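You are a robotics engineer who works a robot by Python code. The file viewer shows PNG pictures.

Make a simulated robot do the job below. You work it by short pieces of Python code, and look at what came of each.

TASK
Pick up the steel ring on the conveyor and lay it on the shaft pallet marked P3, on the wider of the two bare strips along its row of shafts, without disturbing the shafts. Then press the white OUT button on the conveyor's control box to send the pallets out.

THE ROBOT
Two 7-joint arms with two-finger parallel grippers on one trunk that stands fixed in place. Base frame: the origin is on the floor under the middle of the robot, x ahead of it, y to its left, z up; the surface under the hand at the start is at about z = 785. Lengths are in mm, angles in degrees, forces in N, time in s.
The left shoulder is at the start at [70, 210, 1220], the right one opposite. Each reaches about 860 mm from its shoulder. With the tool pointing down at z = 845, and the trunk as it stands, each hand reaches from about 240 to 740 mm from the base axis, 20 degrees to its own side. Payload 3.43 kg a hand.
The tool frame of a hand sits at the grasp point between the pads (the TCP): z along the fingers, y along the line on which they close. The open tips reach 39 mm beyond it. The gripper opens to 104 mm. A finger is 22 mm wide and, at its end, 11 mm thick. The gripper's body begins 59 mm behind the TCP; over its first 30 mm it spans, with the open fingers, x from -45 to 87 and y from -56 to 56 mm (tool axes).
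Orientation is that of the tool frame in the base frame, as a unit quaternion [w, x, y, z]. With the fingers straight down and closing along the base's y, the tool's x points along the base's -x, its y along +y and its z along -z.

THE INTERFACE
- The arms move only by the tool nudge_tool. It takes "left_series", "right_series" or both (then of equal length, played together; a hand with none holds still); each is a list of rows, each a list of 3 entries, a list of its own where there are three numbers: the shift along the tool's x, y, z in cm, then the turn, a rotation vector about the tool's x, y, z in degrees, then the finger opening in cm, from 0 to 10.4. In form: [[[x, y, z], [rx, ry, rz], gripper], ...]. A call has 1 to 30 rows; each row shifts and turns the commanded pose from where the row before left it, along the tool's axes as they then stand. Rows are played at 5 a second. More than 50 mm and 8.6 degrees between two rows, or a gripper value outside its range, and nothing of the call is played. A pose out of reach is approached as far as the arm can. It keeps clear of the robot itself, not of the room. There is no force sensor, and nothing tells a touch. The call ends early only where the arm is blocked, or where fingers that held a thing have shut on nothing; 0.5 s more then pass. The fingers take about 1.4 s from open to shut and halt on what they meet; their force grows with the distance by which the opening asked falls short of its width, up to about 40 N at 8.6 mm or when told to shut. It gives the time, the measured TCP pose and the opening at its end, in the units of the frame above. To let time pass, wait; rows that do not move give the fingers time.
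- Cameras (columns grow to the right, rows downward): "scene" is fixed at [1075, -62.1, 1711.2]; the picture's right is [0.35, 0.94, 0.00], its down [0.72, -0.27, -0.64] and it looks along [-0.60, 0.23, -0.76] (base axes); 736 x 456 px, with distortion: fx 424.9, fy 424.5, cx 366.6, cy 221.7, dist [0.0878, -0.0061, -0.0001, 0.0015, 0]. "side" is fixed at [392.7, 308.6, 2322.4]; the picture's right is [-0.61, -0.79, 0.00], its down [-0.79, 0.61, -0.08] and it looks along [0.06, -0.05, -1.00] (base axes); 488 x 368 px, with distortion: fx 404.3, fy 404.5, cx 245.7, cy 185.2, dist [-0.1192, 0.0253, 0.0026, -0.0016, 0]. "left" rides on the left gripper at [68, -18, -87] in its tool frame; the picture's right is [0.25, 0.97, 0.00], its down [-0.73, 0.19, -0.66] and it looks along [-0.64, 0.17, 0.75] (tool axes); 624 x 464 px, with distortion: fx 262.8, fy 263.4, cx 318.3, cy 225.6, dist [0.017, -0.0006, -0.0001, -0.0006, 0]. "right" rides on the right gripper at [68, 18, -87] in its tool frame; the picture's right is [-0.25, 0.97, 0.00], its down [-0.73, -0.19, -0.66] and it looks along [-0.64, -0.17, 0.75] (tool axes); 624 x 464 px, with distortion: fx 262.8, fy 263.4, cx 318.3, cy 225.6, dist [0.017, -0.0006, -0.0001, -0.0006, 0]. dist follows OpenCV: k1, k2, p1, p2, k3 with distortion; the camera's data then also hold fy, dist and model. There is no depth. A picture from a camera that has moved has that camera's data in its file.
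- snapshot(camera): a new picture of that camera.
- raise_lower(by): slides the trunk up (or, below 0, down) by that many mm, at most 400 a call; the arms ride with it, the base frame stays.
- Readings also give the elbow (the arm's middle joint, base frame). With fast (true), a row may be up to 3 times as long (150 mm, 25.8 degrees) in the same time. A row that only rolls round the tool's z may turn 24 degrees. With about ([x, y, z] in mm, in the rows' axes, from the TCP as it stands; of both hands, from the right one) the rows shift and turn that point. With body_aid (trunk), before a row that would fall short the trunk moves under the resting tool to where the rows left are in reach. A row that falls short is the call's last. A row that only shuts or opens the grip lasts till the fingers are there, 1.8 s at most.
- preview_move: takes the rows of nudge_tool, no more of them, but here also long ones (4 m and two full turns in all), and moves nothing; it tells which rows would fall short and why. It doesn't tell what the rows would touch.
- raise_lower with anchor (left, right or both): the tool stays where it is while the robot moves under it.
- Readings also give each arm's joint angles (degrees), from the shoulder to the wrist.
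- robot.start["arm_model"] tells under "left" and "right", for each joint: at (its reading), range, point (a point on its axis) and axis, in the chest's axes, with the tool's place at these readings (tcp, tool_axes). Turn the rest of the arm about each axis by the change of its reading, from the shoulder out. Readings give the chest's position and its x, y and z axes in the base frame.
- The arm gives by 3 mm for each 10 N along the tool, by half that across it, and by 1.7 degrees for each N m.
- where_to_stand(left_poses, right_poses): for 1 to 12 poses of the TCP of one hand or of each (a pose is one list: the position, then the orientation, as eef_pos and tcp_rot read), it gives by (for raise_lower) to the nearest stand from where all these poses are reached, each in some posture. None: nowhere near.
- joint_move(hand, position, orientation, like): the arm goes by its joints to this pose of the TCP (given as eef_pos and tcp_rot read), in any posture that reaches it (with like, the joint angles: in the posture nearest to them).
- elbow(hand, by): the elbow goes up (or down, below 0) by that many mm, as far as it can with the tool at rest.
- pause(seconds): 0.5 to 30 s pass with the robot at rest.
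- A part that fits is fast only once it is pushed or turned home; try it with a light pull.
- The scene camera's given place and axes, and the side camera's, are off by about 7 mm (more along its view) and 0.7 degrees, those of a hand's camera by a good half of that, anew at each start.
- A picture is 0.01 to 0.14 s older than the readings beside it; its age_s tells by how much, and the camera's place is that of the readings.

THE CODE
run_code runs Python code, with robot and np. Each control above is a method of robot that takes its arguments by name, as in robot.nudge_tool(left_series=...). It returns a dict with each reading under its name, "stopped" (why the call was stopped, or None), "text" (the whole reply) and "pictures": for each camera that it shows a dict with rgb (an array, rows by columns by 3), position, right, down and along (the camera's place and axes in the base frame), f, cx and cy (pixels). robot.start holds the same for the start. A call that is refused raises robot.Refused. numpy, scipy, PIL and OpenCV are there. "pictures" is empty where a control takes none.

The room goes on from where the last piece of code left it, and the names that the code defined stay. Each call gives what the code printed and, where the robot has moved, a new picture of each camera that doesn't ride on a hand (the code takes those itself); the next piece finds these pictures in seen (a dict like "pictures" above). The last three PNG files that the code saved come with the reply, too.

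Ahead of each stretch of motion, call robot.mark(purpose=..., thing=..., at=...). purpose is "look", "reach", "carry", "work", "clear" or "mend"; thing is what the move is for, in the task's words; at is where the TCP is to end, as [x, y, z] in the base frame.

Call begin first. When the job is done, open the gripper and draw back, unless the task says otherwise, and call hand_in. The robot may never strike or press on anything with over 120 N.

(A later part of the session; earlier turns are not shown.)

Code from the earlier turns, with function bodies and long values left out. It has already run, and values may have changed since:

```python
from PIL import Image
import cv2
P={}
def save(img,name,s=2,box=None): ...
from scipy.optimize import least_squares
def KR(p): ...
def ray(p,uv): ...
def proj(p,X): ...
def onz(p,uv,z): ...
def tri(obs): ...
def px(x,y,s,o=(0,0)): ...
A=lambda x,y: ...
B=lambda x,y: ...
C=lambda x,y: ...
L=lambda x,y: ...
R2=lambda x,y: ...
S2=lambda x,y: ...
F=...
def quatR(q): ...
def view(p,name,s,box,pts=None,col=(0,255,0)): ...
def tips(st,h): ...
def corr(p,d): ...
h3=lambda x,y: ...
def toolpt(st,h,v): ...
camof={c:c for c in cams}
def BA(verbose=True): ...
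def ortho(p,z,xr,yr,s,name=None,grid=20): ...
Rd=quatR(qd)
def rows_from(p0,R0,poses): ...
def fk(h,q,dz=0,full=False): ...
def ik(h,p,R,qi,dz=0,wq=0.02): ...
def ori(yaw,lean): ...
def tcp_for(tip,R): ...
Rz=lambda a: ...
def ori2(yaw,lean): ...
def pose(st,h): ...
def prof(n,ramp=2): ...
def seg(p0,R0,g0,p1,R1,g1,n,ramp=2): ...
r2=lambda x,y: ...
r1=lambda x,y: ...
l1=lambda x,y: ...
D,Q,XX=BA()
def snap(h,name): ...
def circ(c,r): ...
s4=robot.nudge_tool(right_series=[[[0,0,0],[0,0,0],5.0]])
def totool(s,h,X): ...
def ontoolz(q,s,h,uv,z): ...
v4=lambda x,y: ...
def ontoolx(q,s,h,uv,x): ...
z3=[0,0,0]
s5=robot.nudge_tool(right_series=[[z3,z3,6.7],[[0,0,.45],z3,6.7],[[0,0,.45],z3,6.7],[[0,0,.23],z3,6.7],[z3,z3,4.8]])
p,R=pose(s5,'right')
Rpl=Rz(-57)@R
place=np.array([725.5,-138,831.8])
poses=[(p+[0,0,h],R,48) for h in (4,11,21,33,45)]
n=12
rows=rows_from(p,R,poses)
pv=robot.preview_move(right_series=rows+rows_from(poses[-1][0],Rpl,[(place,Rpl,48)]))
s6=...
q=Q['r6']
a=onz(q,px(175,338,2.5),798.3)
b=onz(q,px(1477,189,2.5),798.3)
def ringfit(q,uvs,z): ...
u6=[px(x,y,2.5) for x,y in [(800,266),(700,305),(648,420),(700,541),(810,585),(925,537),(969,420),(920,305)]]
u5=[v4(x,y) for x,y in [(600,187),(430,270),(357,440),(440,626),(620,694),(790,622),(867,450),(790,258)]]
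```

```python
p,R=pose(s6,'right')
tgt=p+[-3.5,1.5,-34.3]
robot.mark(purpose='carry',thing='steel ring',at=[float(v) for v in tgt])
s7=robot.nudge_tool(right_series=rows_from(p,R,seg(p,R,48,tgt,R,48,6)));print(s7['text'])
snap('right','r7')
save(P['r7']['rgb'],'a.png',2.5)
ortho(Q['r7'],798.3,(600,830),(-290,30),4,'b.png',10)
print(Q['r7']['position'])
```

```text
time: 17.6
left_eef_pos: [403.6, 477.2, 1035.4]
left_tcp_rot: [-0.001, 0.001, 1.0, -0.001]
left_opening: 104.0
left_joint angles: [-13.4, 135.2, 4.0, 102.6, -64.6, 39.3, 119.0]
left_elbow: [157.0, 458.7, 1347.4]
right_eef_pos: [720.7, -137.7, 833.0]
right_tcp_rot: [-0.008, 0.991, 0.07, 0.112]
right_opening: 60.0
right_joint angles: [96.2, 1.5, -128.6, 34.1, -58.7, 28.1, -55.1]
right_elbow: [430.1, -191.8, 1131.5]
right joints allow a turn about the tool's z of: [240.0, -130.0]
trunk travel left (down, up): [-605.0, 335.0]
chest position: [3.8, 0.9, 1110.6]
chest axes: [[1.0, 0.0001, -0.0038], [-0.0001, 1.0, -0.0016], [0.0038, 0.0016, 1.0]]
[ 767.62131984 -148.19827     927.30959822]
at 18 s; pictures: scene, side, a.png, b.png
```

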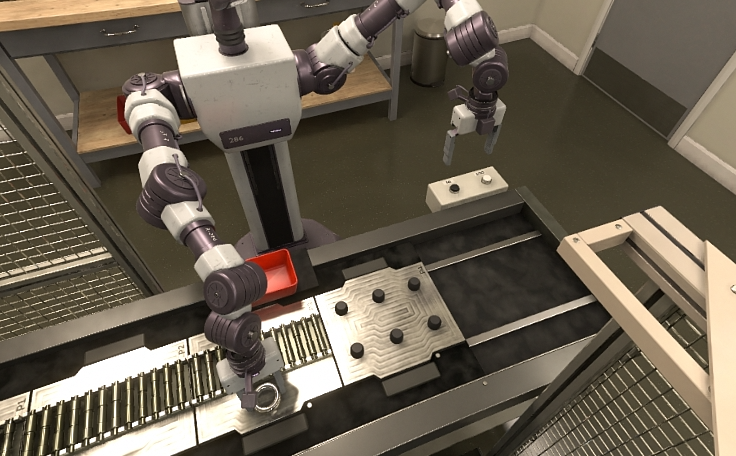

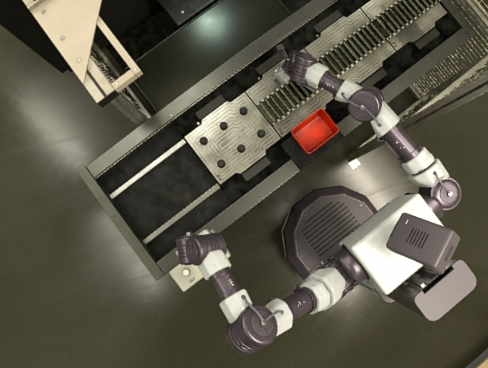

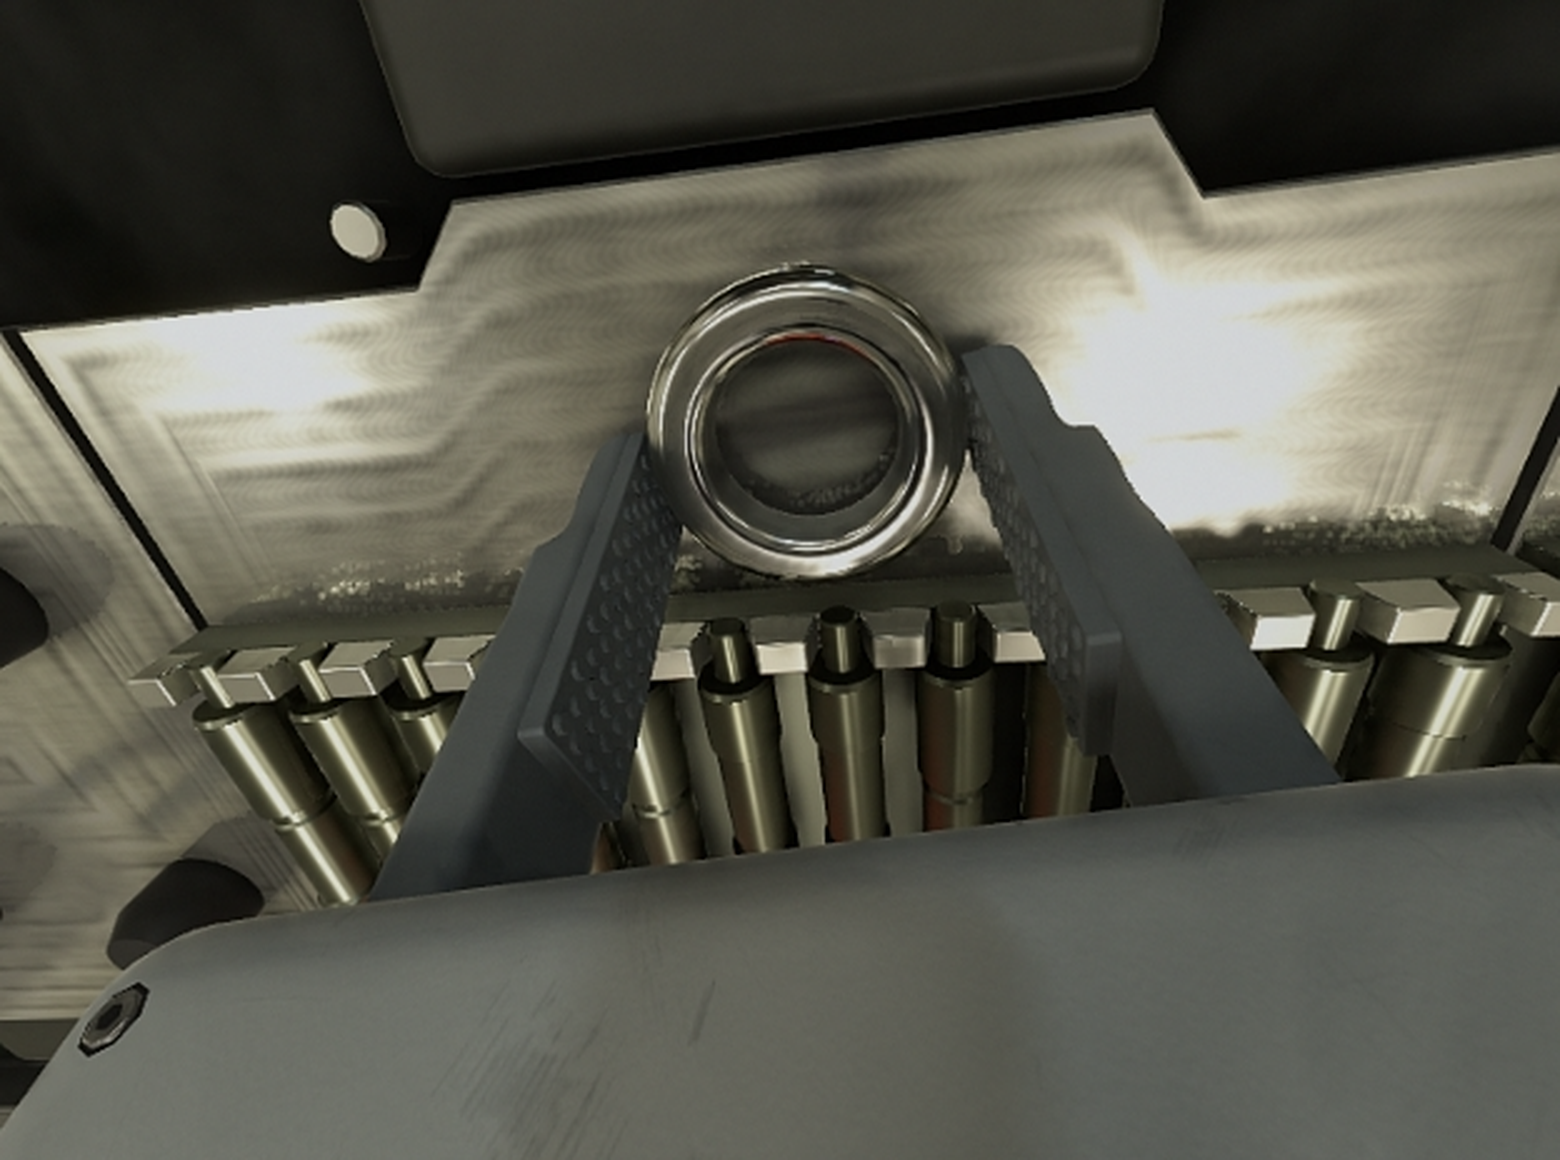

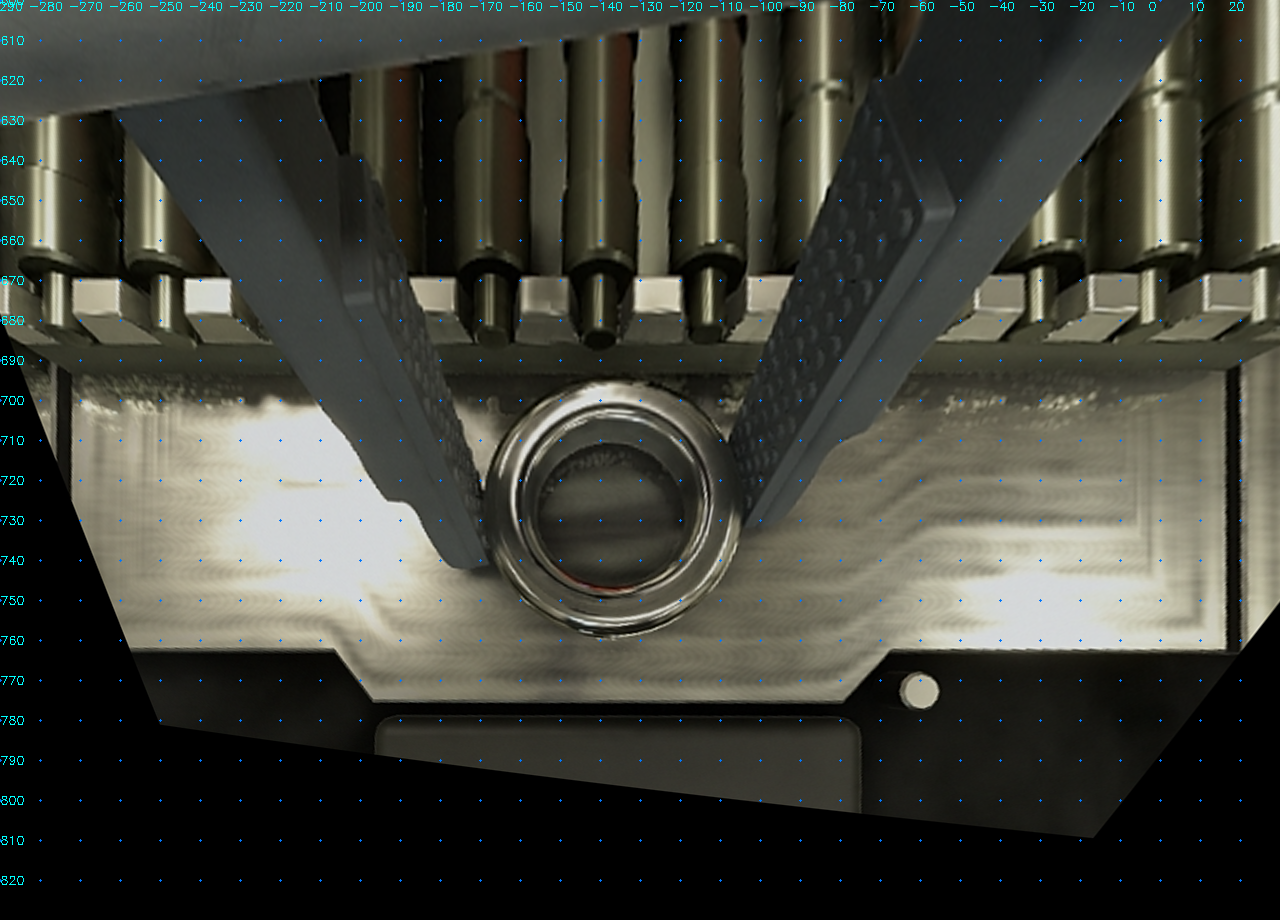

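```python
p,R=pose(s7,'right')
end=p+[-55,0,140]
robot.mark(purpose='clear',thing='steel ring',at=[float(v) for v in end])
poses=[(p,R,72)]+[(p+[dx,0,dz],R,72) for dx,dz in ((0,6),(0,20),(-3,42),(-14,70),(-28,97),(-41,119),(-51,133),(-55,140))]
rows=rows_from(p,R,poses)
pv=robot.preview_move(right_series=rows);print(pv['text'])
s8=robot.nudge_tool(right_series=rows);print(s8['text'])
snap('right','r8');snap('left','l8')
save(P['r8']['rgb'],'a.png',2.5)
ortho(Q['r8'],798.3,(500,830),(-290,30),3.5,'b.png',20)
sd=robot.snapshot(camera='side')['pictures']['side'];P['side8']=sd;camof['side8']='side'
view(corr(sd,D['side']),'c.png',12,(160,235,230,300),[XX['out']])
```

```text
every row is in reach
time: 20.8
left_eef_pos: [404.1, 477.2, 1035.3]
left_tcp_rot: [-0.001, 0.001, 1.0, -0.001]
left_opening: 104.0
left_joint angles: [-13.5, 135.3, 4.0, 102.5, -64.6, 39.3, 119.0]
left_elbow: [159.2, 456.9, 1349.9]
right_eef_pos: [668.4, -138.4, 971.4]
right_tcp_rot: [-0.008, 0.991, 0.07, 0.111]
right_opening: 72.4
right_joint angles: [113.7, 12.4, -116.4, 61.2, -72.2, 21.9, -48.0]
right_elbow: [397.8, -258.3, 1238.7]
right joints allow a turn about the tool's z of: [220.0, -140.0]
trunk travel left (down, up): [-605.0, 335.0]
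chest position: [4.0, 0.7, 1110.6]
chest axes: [[1.0, 0.0, -0.004], [0.0, 1.0, -0.0014], [0.004, 0.0014, 1.0]]
at 21 s; pictures: scene, side, a.png, b.png, c.png
```

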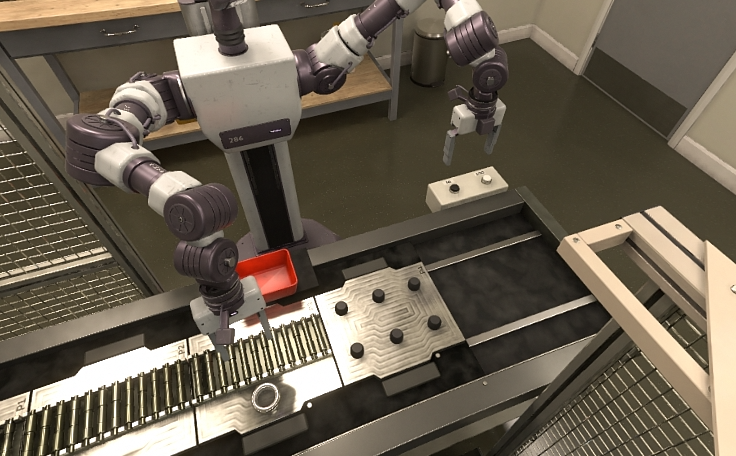

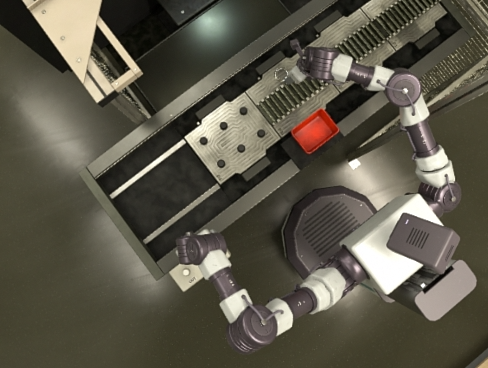

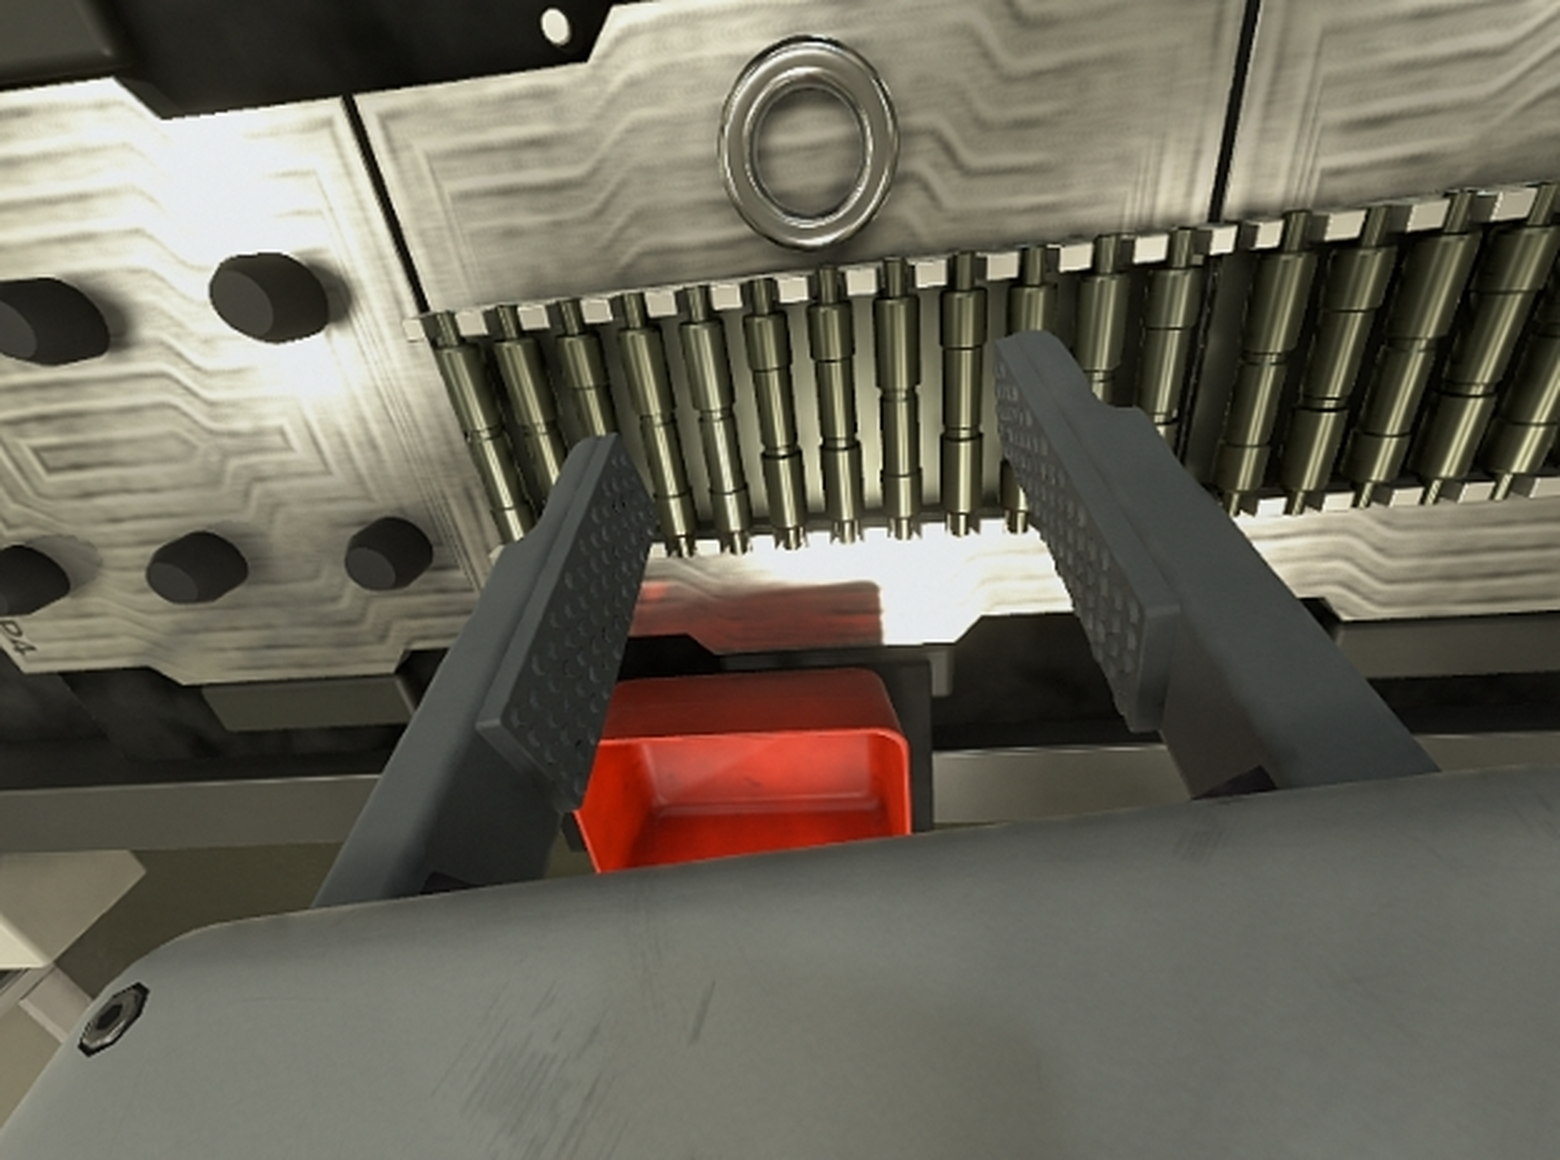

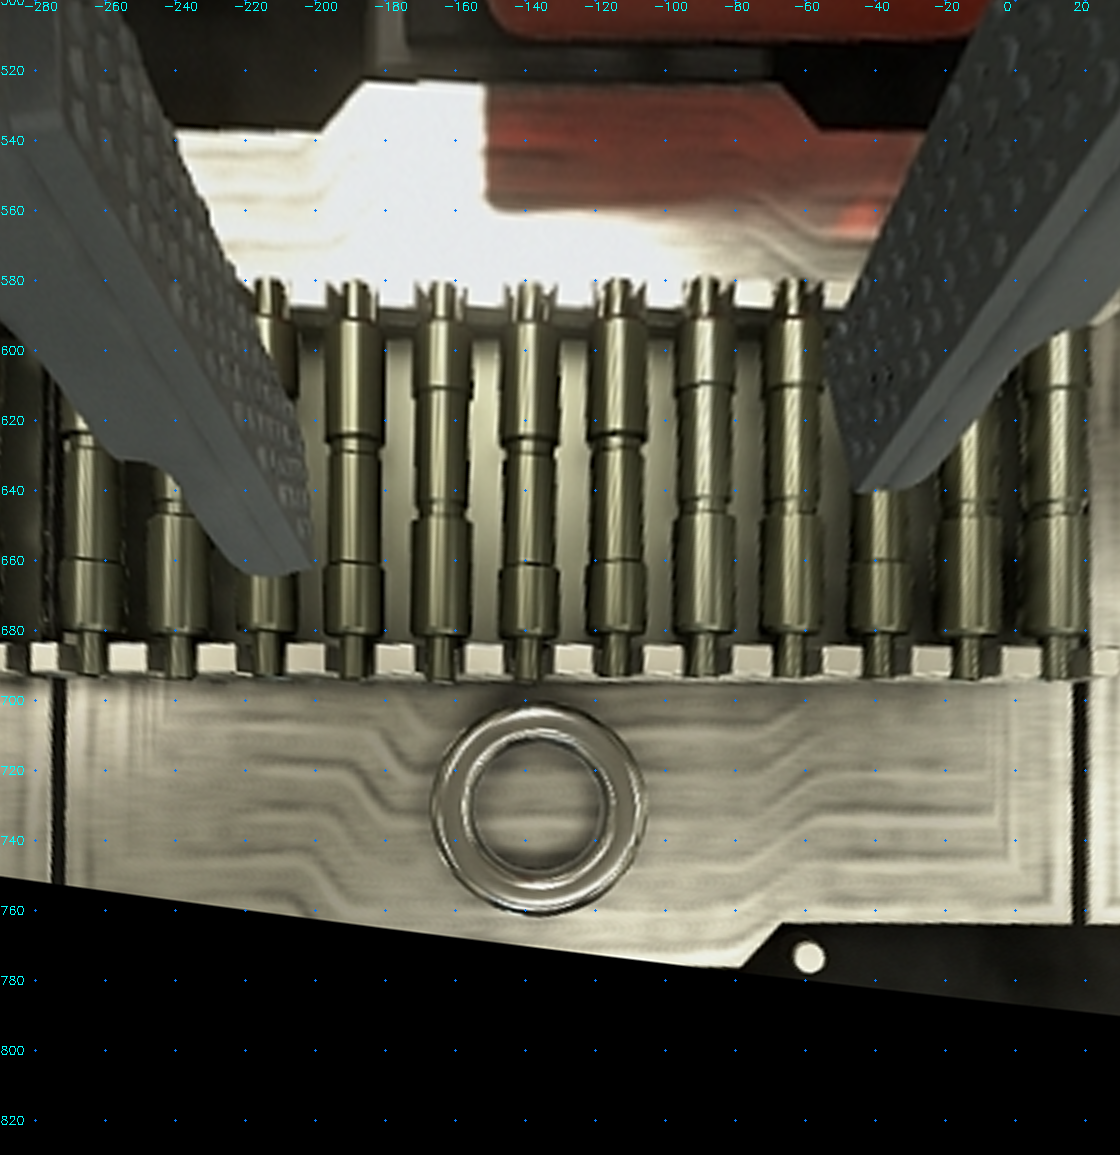

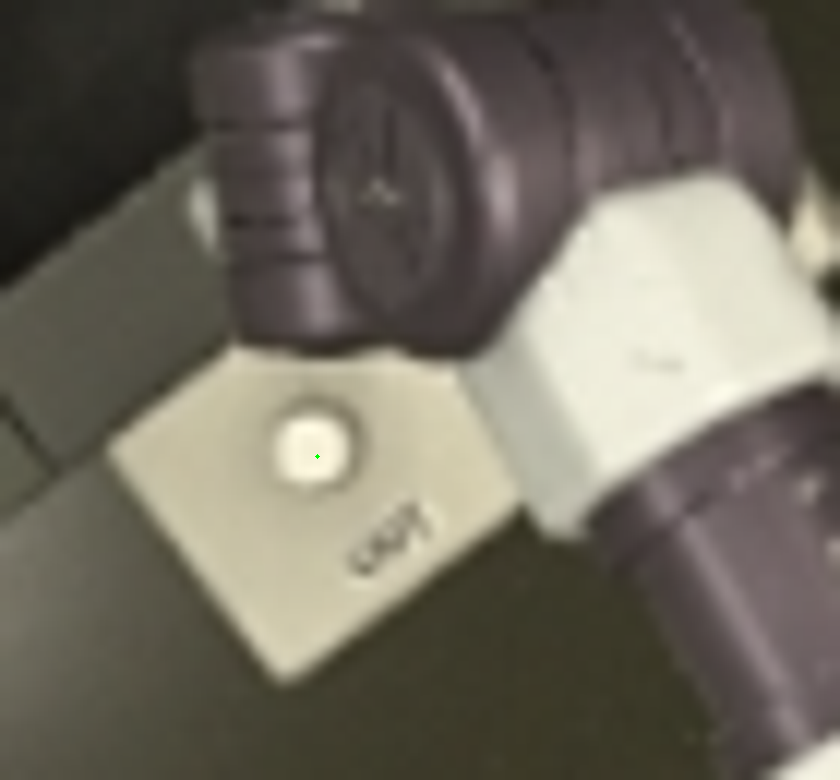

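```python
p,R=pose(s8,'left')
pre=np.array([356,602.5,880.])
robot.mark(purpose='reach',thing='white OUT button',at=[float(v) for v in pre])
poses=seg(p,R,104,pre,Rd,0,10)
poses=[(a,b,max(0,104-(i+1)*15)) for i,(a,b,c) in enumerate(poses)]
rows=rows_from(p,R,poses)
pv=robot.preview_move(left_series=rows+[[[0,0,4.5],z3,0]]);print(pv['text'])
if 'every row' in pv['text']:
    s9=robot.nudge_tool(left_series=rows);print(s9['text'])
    snap('left','l9')
    view(Q['l9'],'a.png',2.5,(0,0,624,464),[XX['out'],XX['in']])
    sc=robot.snapshot(camera='scene')['pictures']['scene'];P['sc9']=sc;camof['sc9']='scene'
    view(corr(sc,D['scene']),'b.png',10,(420,120,540,220),[XX['out'],toolpt(s9,'left',[-11,0,16])])
```

```text
every row is in reach
time: 23.3
left_eef_pos: [355.0, 602.8, 878.7]
left_tcp_rot: [-0.002, 0.002, 1.0, 0.001]
left_opening: 0.0
left_joint angles: [-18.5, 117.2, -11.9, 92.2, -56.6, 24.2, 101.1]
left_elbow: [148.7, 528.7, 1250.1]
right_eef_pos: [667.8, -137.2, 970.9]
right_tcp_rot: [-0.007, 0.991, 0.071, 0.111]
right_opening: 72.4
right_joint angles: [113.6, 12.5, -116.4, 61.4, -72.1, 21.7, -48.0]
right_elbow: [400.6, -259.8, 1236.0]
left joints allow a turn about the tool's z of: [300.0, -80.0]
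trunk travel left (down, up): [-605.0, 335.0]
chest position: [3.8, 1.3, 1110.6]
chest axes: [[1.0, 0.0, -0.0039], [0.0, 1.0, -0.002], [0.0039, 0.002, 1.0]]
at 23 s; pictures: scene, side, a.png, b.png
```

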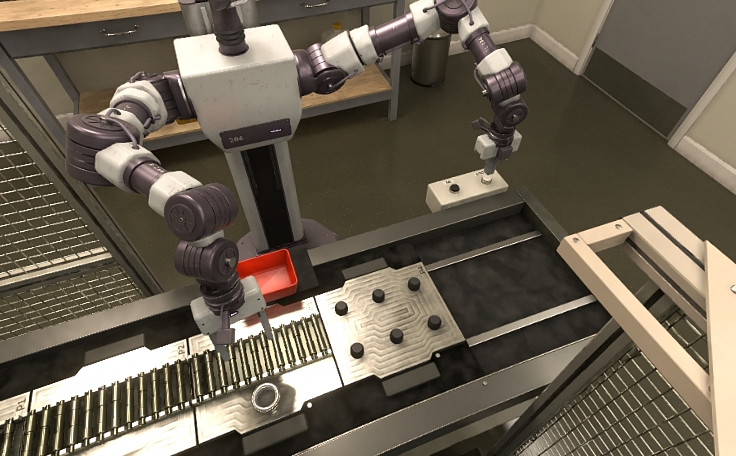

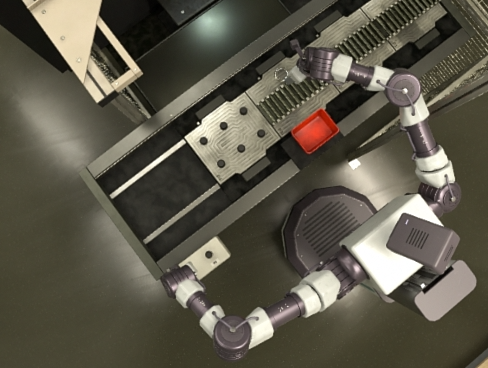

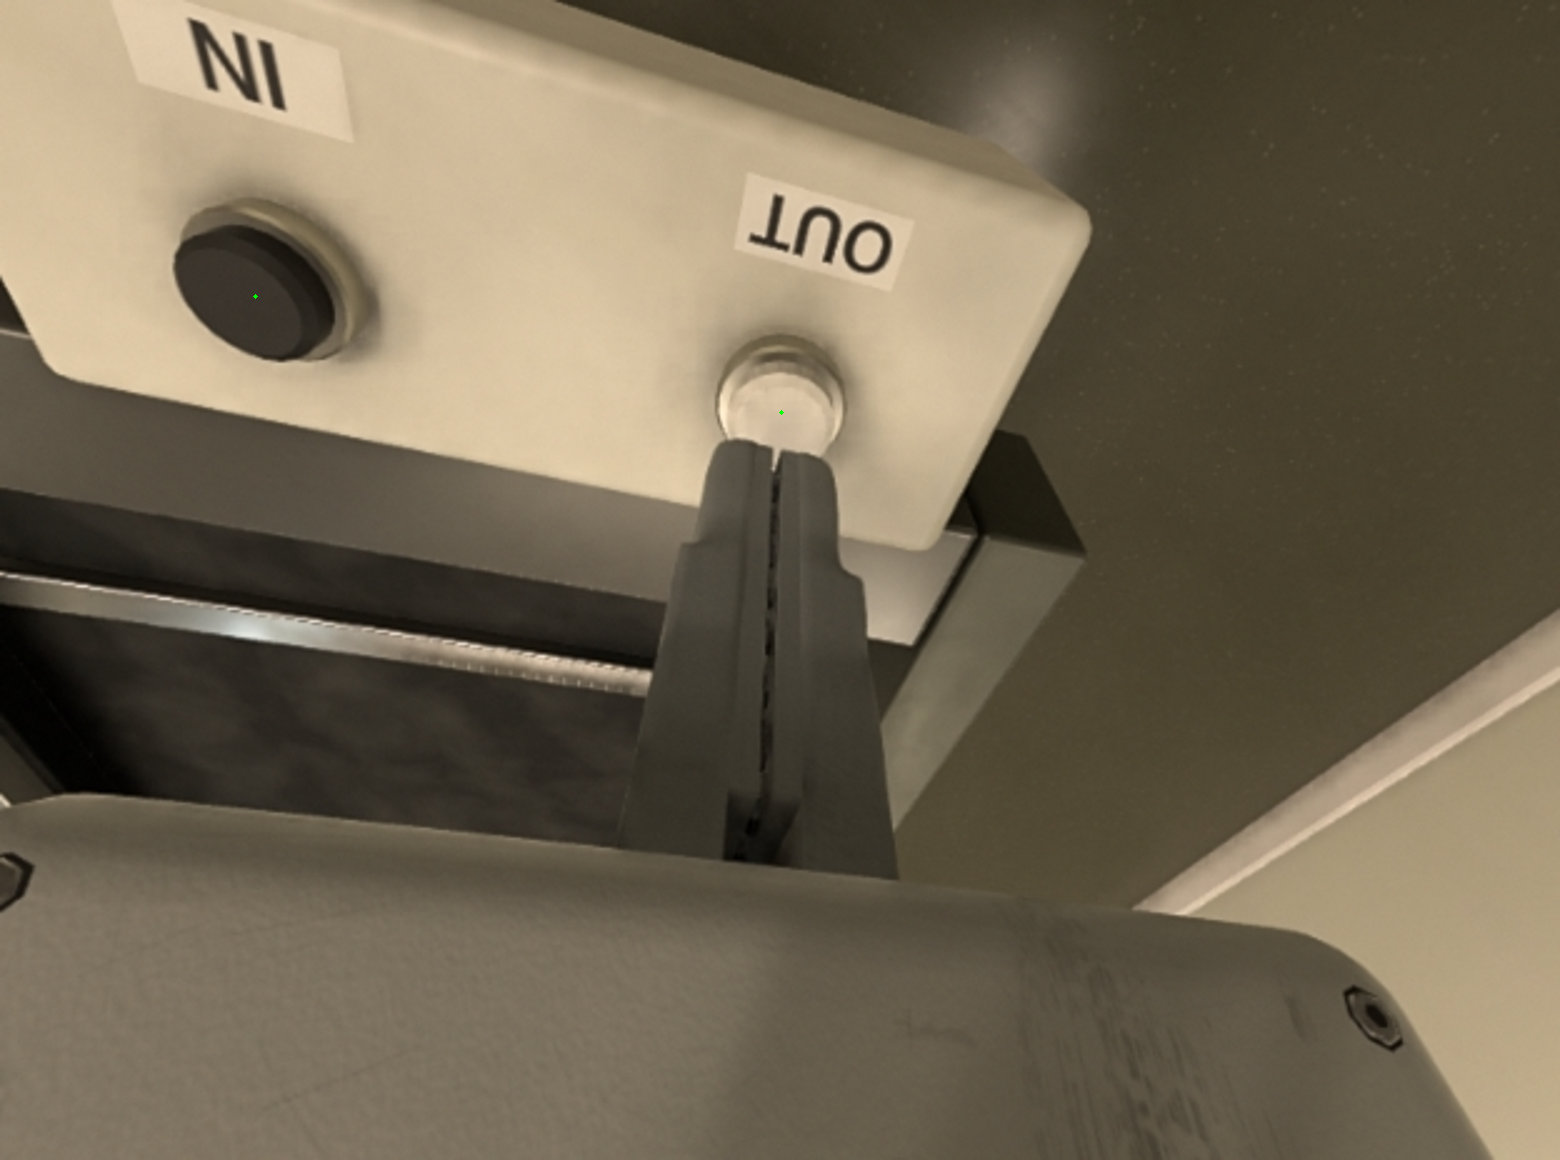

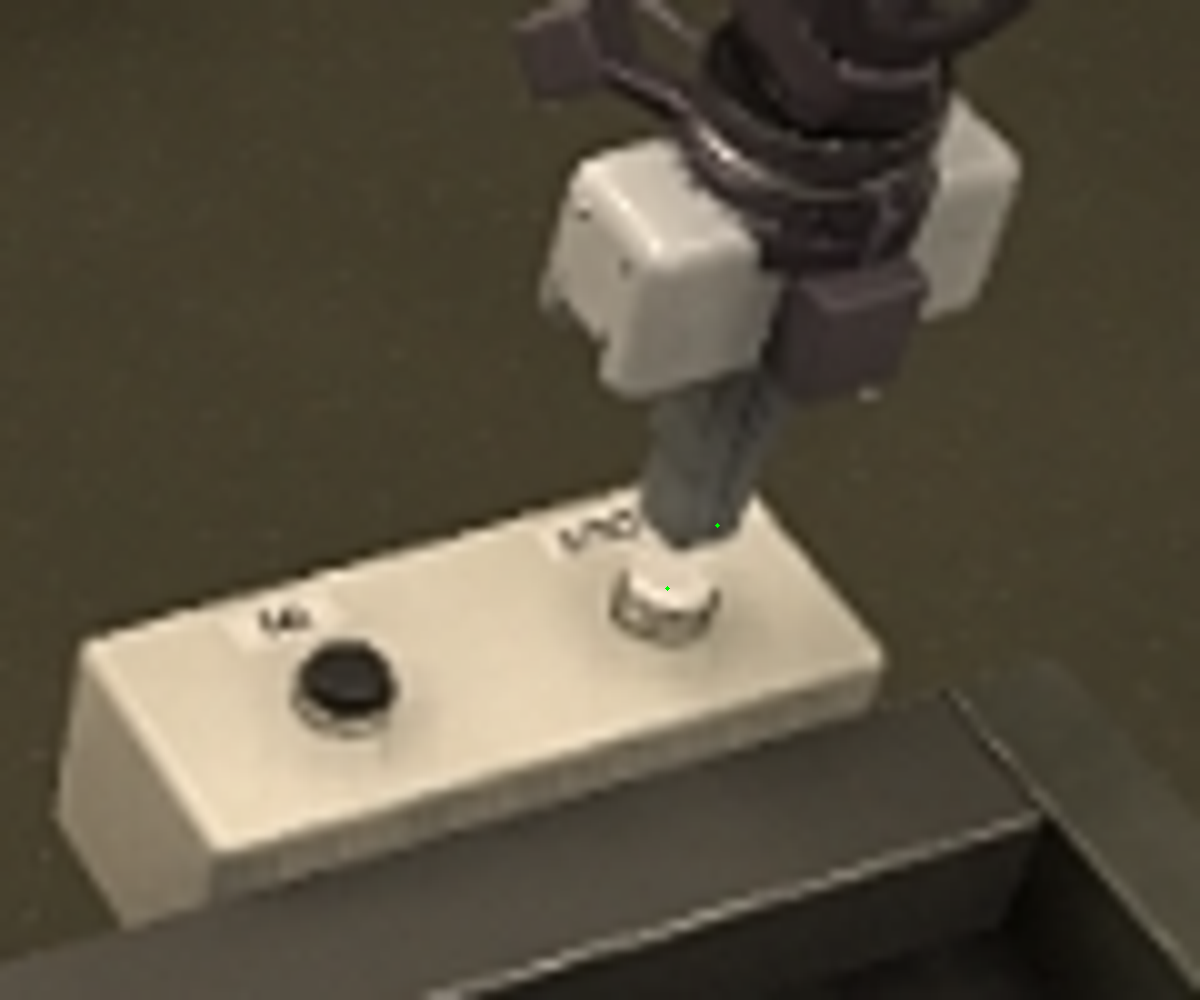

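```python
l9=lambda x,y:('l9',px(x,y,2.5))
print('tip',ontoolx(Q['l9'],s9,'left',px(777,449,2.5),10.4),ontoolx(Q['l9'],s9,'left',px(765,796,2.5),10.4))
sc9=lambda x,y:('sc9',px(x,y,10,(420,120)))
Q['sc9']=corr(P['sc9'],D['scene']);Q['side8']=corr(P['side8'],D['side'])
print('tip scene',ontoolx(Q['sc9'],s9,'left',sc9(708,542)[1],-10.4))
for k,ex in (('out',[l9(779,416),('side8',px(312,447,12,(160,235)))]),('in',[l9(239,302)])):
    X,e=tri([(Q[c],uv) for c,uv in F[k]+ex]);print(k,X,e,totool(s9,'left',X))
    X,e=tri([(Q[c],uv) for c,uv in F[k]+ex if c[0]=='l']);print(k,X,e,totool(s9,'left',X))
for z in (828,831,834):
    a=onz(Q['l9'],l9(779,416)[1],z);b=onz(Q['l9'],l9(239,302)[1],z);print(z,a,b,np.linalg.norm(a-b))
view(Q['l9'],'a.png',12,(270,115,360,205))
view(Q['l9'],'b.png',12,(60,65,160,155))
```

```text
tip [10.4        -2.99880064 18.84076822] [ 10.4         -2.40879962 -48.11885992]
tip scene [-10.4         -0.85089127  22.93820456]
out [355.04072857 602.03999793 827.9123857 ] [array([0.1, 0.1]), array([-0.8,  1.1]), array([-0.3,  0.7]), array([-0. ,  0.2]), array([0.3, 0.5])] [-0.24711664 -0.86099941 50.78541761]
out [354.10307942 601.78884407 829.12396101] [array([-0.4,  0.3]), array([ 0.6, -0.2]), array([-0.1, -0.3])] [ 0.69436501 -1.11349163 49.57709691]
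in [354.98263905 496.17513764 831.38149291] [array([-0. , -0.4]), array([-0.5,  1. ]), array([-0.7,  0. ]), array([ 2.4, -1. ])] [  -0.59817004 -106.71812325   47.10400248]
in [354.31766949 496.45882927 833.70156985] [array([0. , 0.6]), array([ 0. , -0.4]), array([-0.5, -0.5])] [ 7.72120095e-02 -1.06432475e+02  4.47871756e+01]
828 [354.86282143 602.0032497  828.        ] [357.65244086 492.52516547 828.        ] 109.51361972100446
831 [353.28695407 601.69529524 831.        ] [356.01418929 494.66546748 831.        ] 107.06456856386144
834 [351.71108671 601.38734077 834.        ] [354.37593771 496.80576949 834.        ] 104.61551740671842
at 23 s; pictures: a.png, b.png
```

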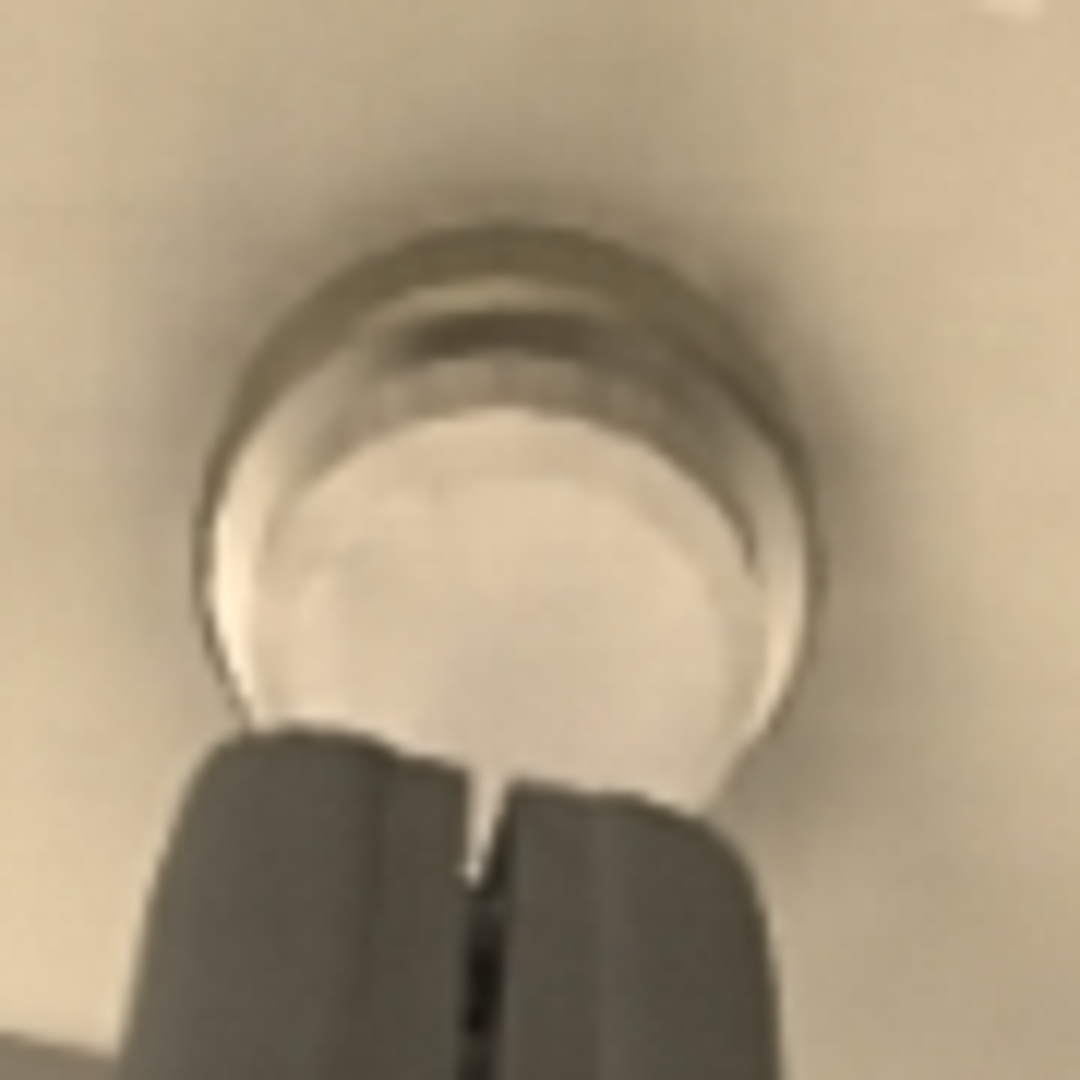

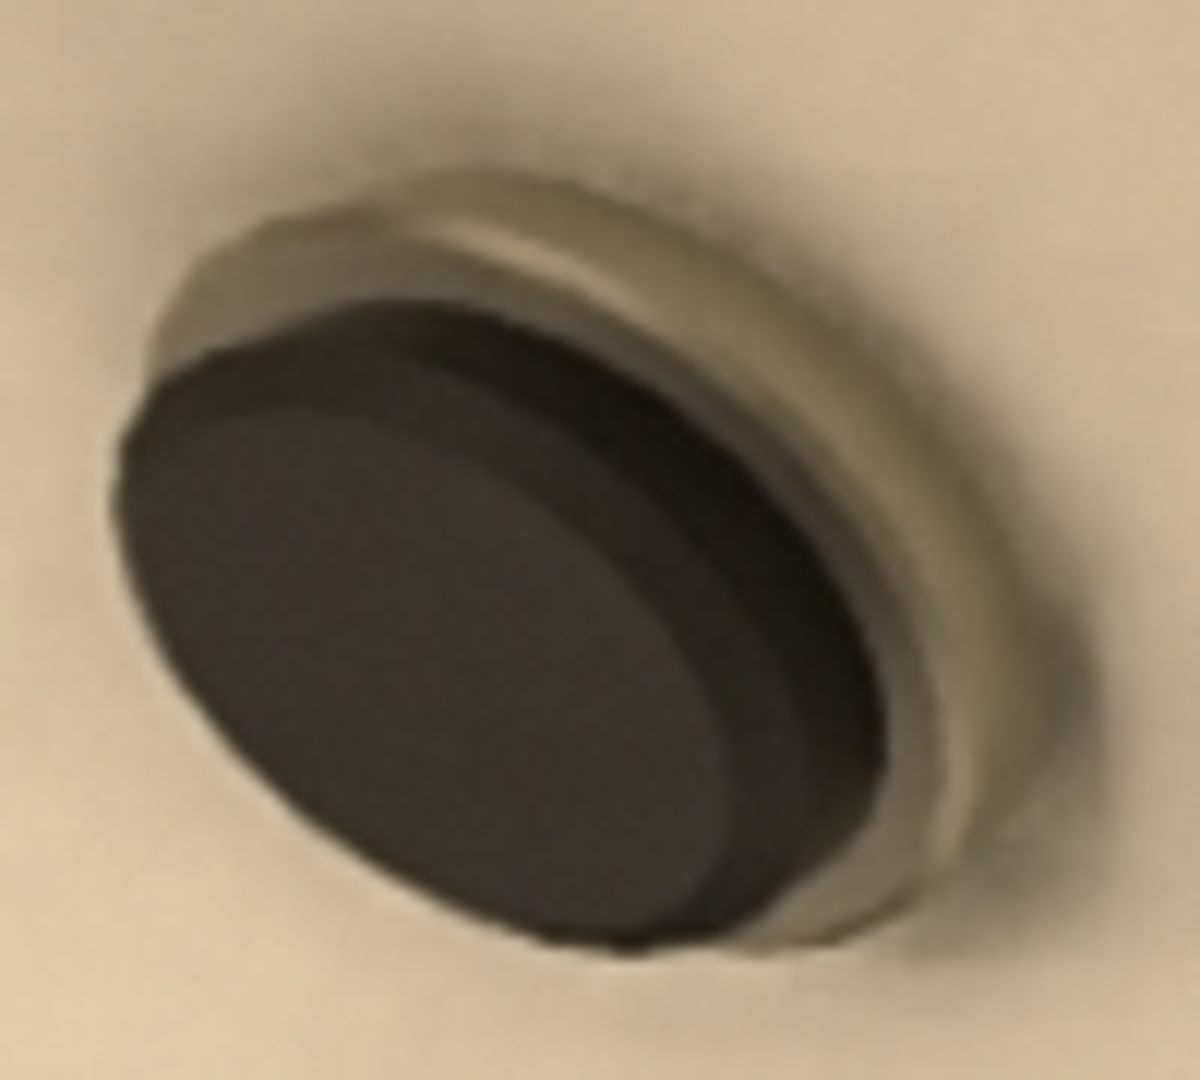

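```python
p,R=pose(s9,'left')
before=robot.snapshot(camera='right')['pictures']['right']['rgb']
tgt=p+[0,1.5,-35.5]
robot.mark(purpose='work',thing='white OUT button',at=[float(v) for v in tgt])
poses=[(p+[0,dy,-d],R,0) for dy,d in ((.4,6),(1,15),(1.5,23),(1.5,28),(1.5,32),(1.5,35.5))]
s10=robot.nudge_tool(left_series=rows_from(p,R,poses));print(s10['text'])
snap('left','l10');snap('right','r10')
def ringshift(a,b):
    t=cv2.cvtColor(a,cv2.COLOR_RGB2GRAY)[12:102,284:364];g=cv2.cvtColor(b,cv2.COLOR_RGB2GRAY)[:140]
    _,v,_,l=cv2.minMaxLoc(cv2.matchTemplate(g,t,cv2.TM_CCOEFF_NORMED));return v,l[0]-284,l[1]-12
sh=ringshift(before,P['r10']['rgb']);print(sh)
def retract():
    p,R=pose(s10,'left')
    robot.mark(purpose='clear',thing='white OUT button',at=[float(v) for v in p+[0,0,130]])
    poses=[(p+[0,0,d],R,g) for d,g in ((8,0),(24,0),(48,15),(75,35),(100,55),(118,75),(127,92),(130,104))]
    return robot.nudge_tool(left_series=rows_from(p,R,poses))
if abs(sh[1])>=2:
    s11=retract();print(s11['text'])
save(P['l10']['rgb'],'a.png',2);save(P['r10']['rgb'],'b.png',2)
```

```text
time: 25.0
left_eef_pos: [354.4, 603.3, 852.2]
left_tcp_rot: [-0.001, 0.002, 1.0, 0.004]
left_opening: 0.0
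left_joint angles: [-23.2, 114.8, -10.1, 91.0, -54.4, 21.8, 101.0]
left_elbow: [153.1, 533.2, 1231.0]
right_eef_pos: [666.4, -137.7, 971.1]
right_tcp_rot: [-0.008, 0.991, 0.071, 0.111]
right_opening: 72.4
right_joint angles: [113.5, 12.2, -116.5, 61.1, -72.1, 21.8, -48.0]
right_elbow: [400.8, -259.4, 1241.1]
left joints allow a turn about the tool's z of: [310.0, -80.0]
trunk travel left (down, up): [-605.0, 335.0]
chest position: [3.5, -0.2, 1110.5]
chest axes: [[1.0, 0.0002, -0.0022], [-0.0002, 1.0, 0.0002], [0.0022, -0.0002, 1.0]]
(0.6169379353523254, -64, 7)
time: 27.6
left_eef_pos: [352.7, 604.0, 975.8]
left_tcp_rot: [0.002, 0.0, 1.0, -0.001]
left_opening: 103.7
left_joint angles: [-9.8, 125.8, -14.6, 90.3, -62.7, 34.9, 97.5]
left_elbow: [133.2, 500.9, 1303.6]
right_eef_pos: [666.9, -137.6, 971.1]
right_tcp_rot: [-0.007, 0.991, 0.071, 0.111]
right_opening: 72.4
right_joint angles: [113.6, 12.5, -116.4, 61.4, -72.1, 21.7, -48.0]
right_elbow: [399.9, -260.6, 1238.0]
left joints allow a turn about the tool's z of: [290.0, -80.0]
trunk travel left (down, up): [-605.0, 335.0]
chest position: [4.5, 3.3, 1109.7]
chest axes: [[1.0, 0.0, -0.0037], [0.0, 1.0, -0.0018], [0.0037, 0.0018, 1.0]]
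at 28 s; pictures: scene, side, a.png, b.png
```

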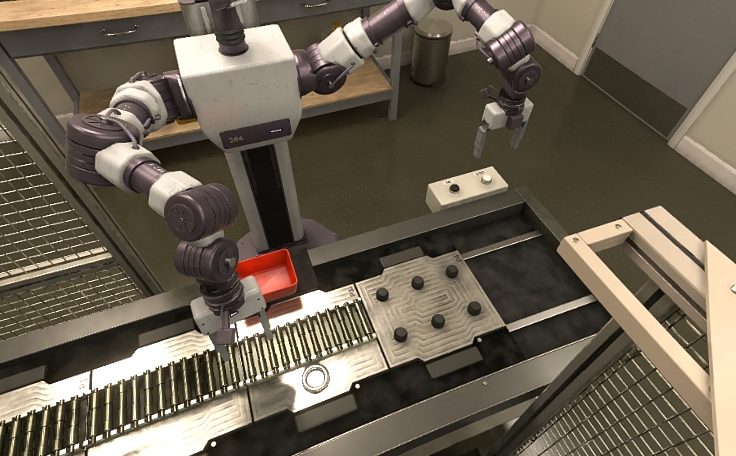

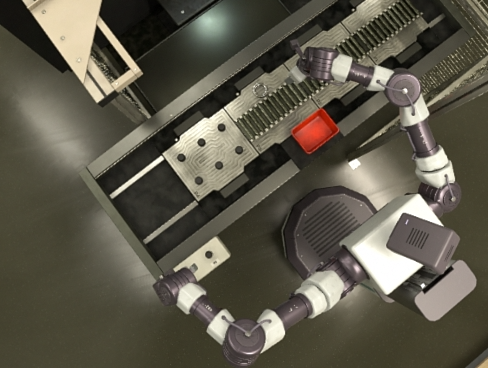

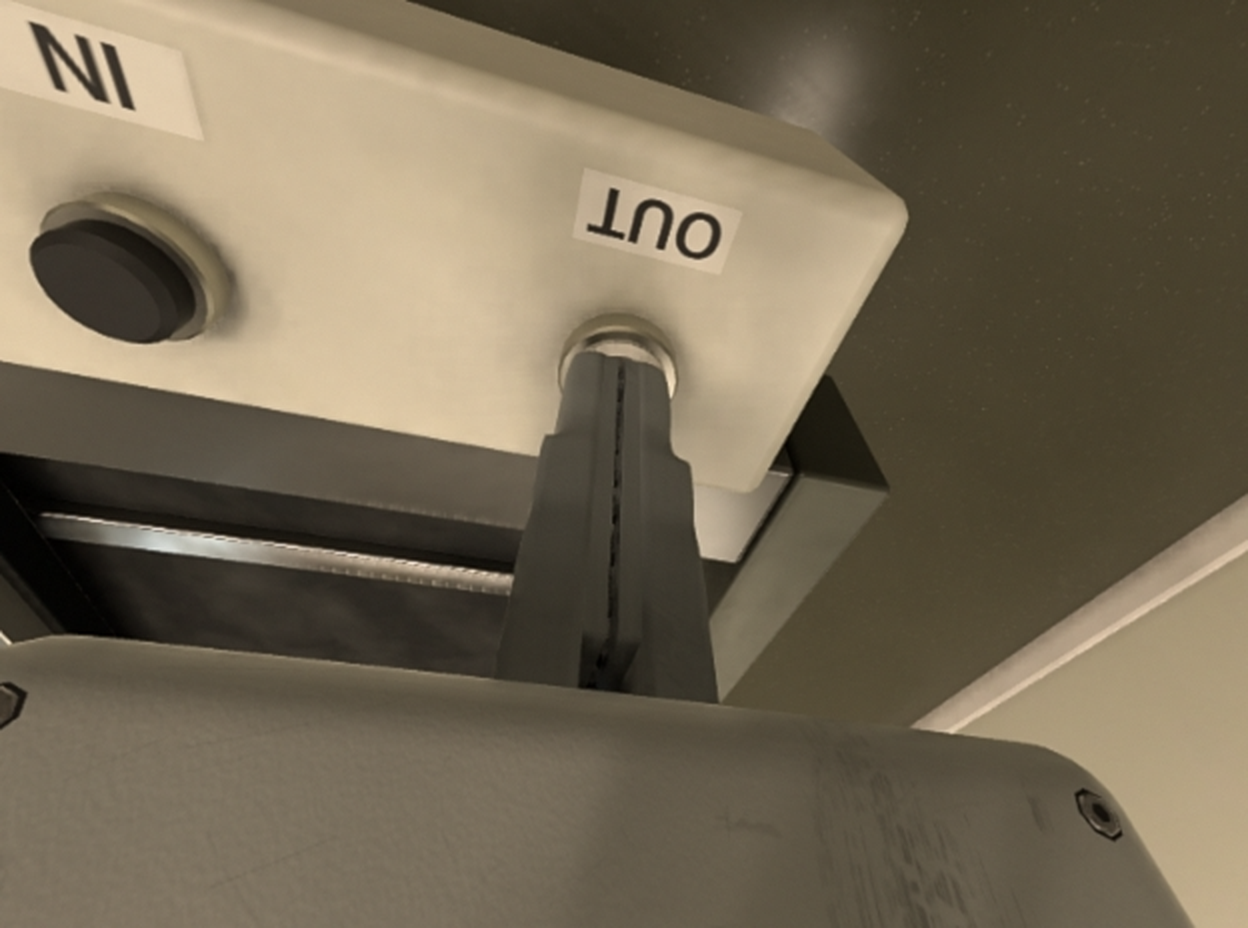

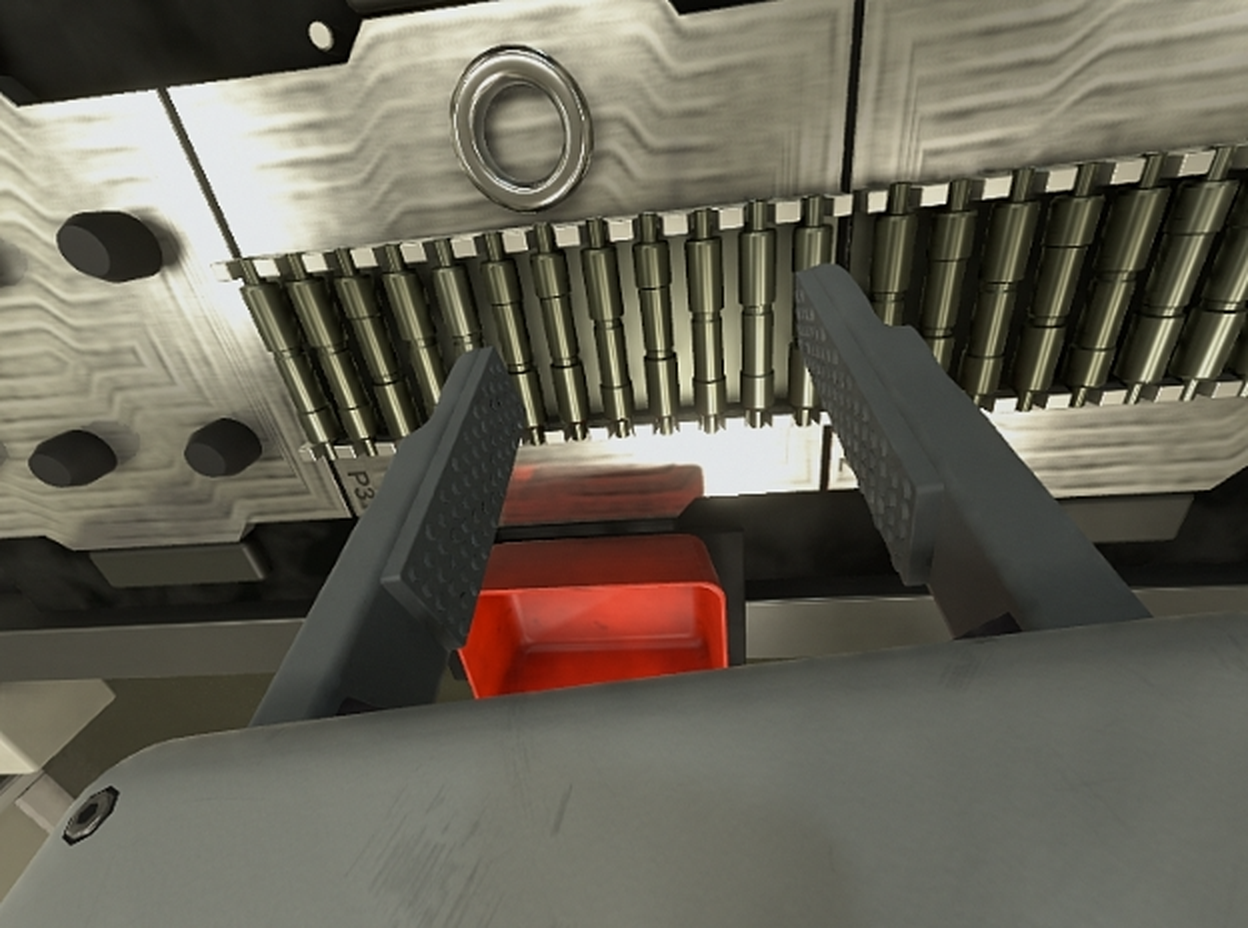

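```python
ims=[ortho(corr(seen['scene'],D['scene']),798.3,(480,830),(-500,700),1.2,None,50)]
r=robot.snapshot(camera='scene');print(r.get('time'))
ims.append(ortho(corr(r['pictures']['scene'],D['scene']),798.3,(480,830),(-500,700),1.2,None,50))
r=robot.pause(seconds=2);print(r['time'])
r=robot.snapshot(camera='scene')
ims.append(ortho(corr(r['pictures']['scene'],D['scene']),798.3,(480,830),(-500,700),1.2,None,50))
Image.fromarray(np.vstack(ims)).save('a.png')
```

```text
None
29.6
at 30 s; pictures: scene, side, a.png
```

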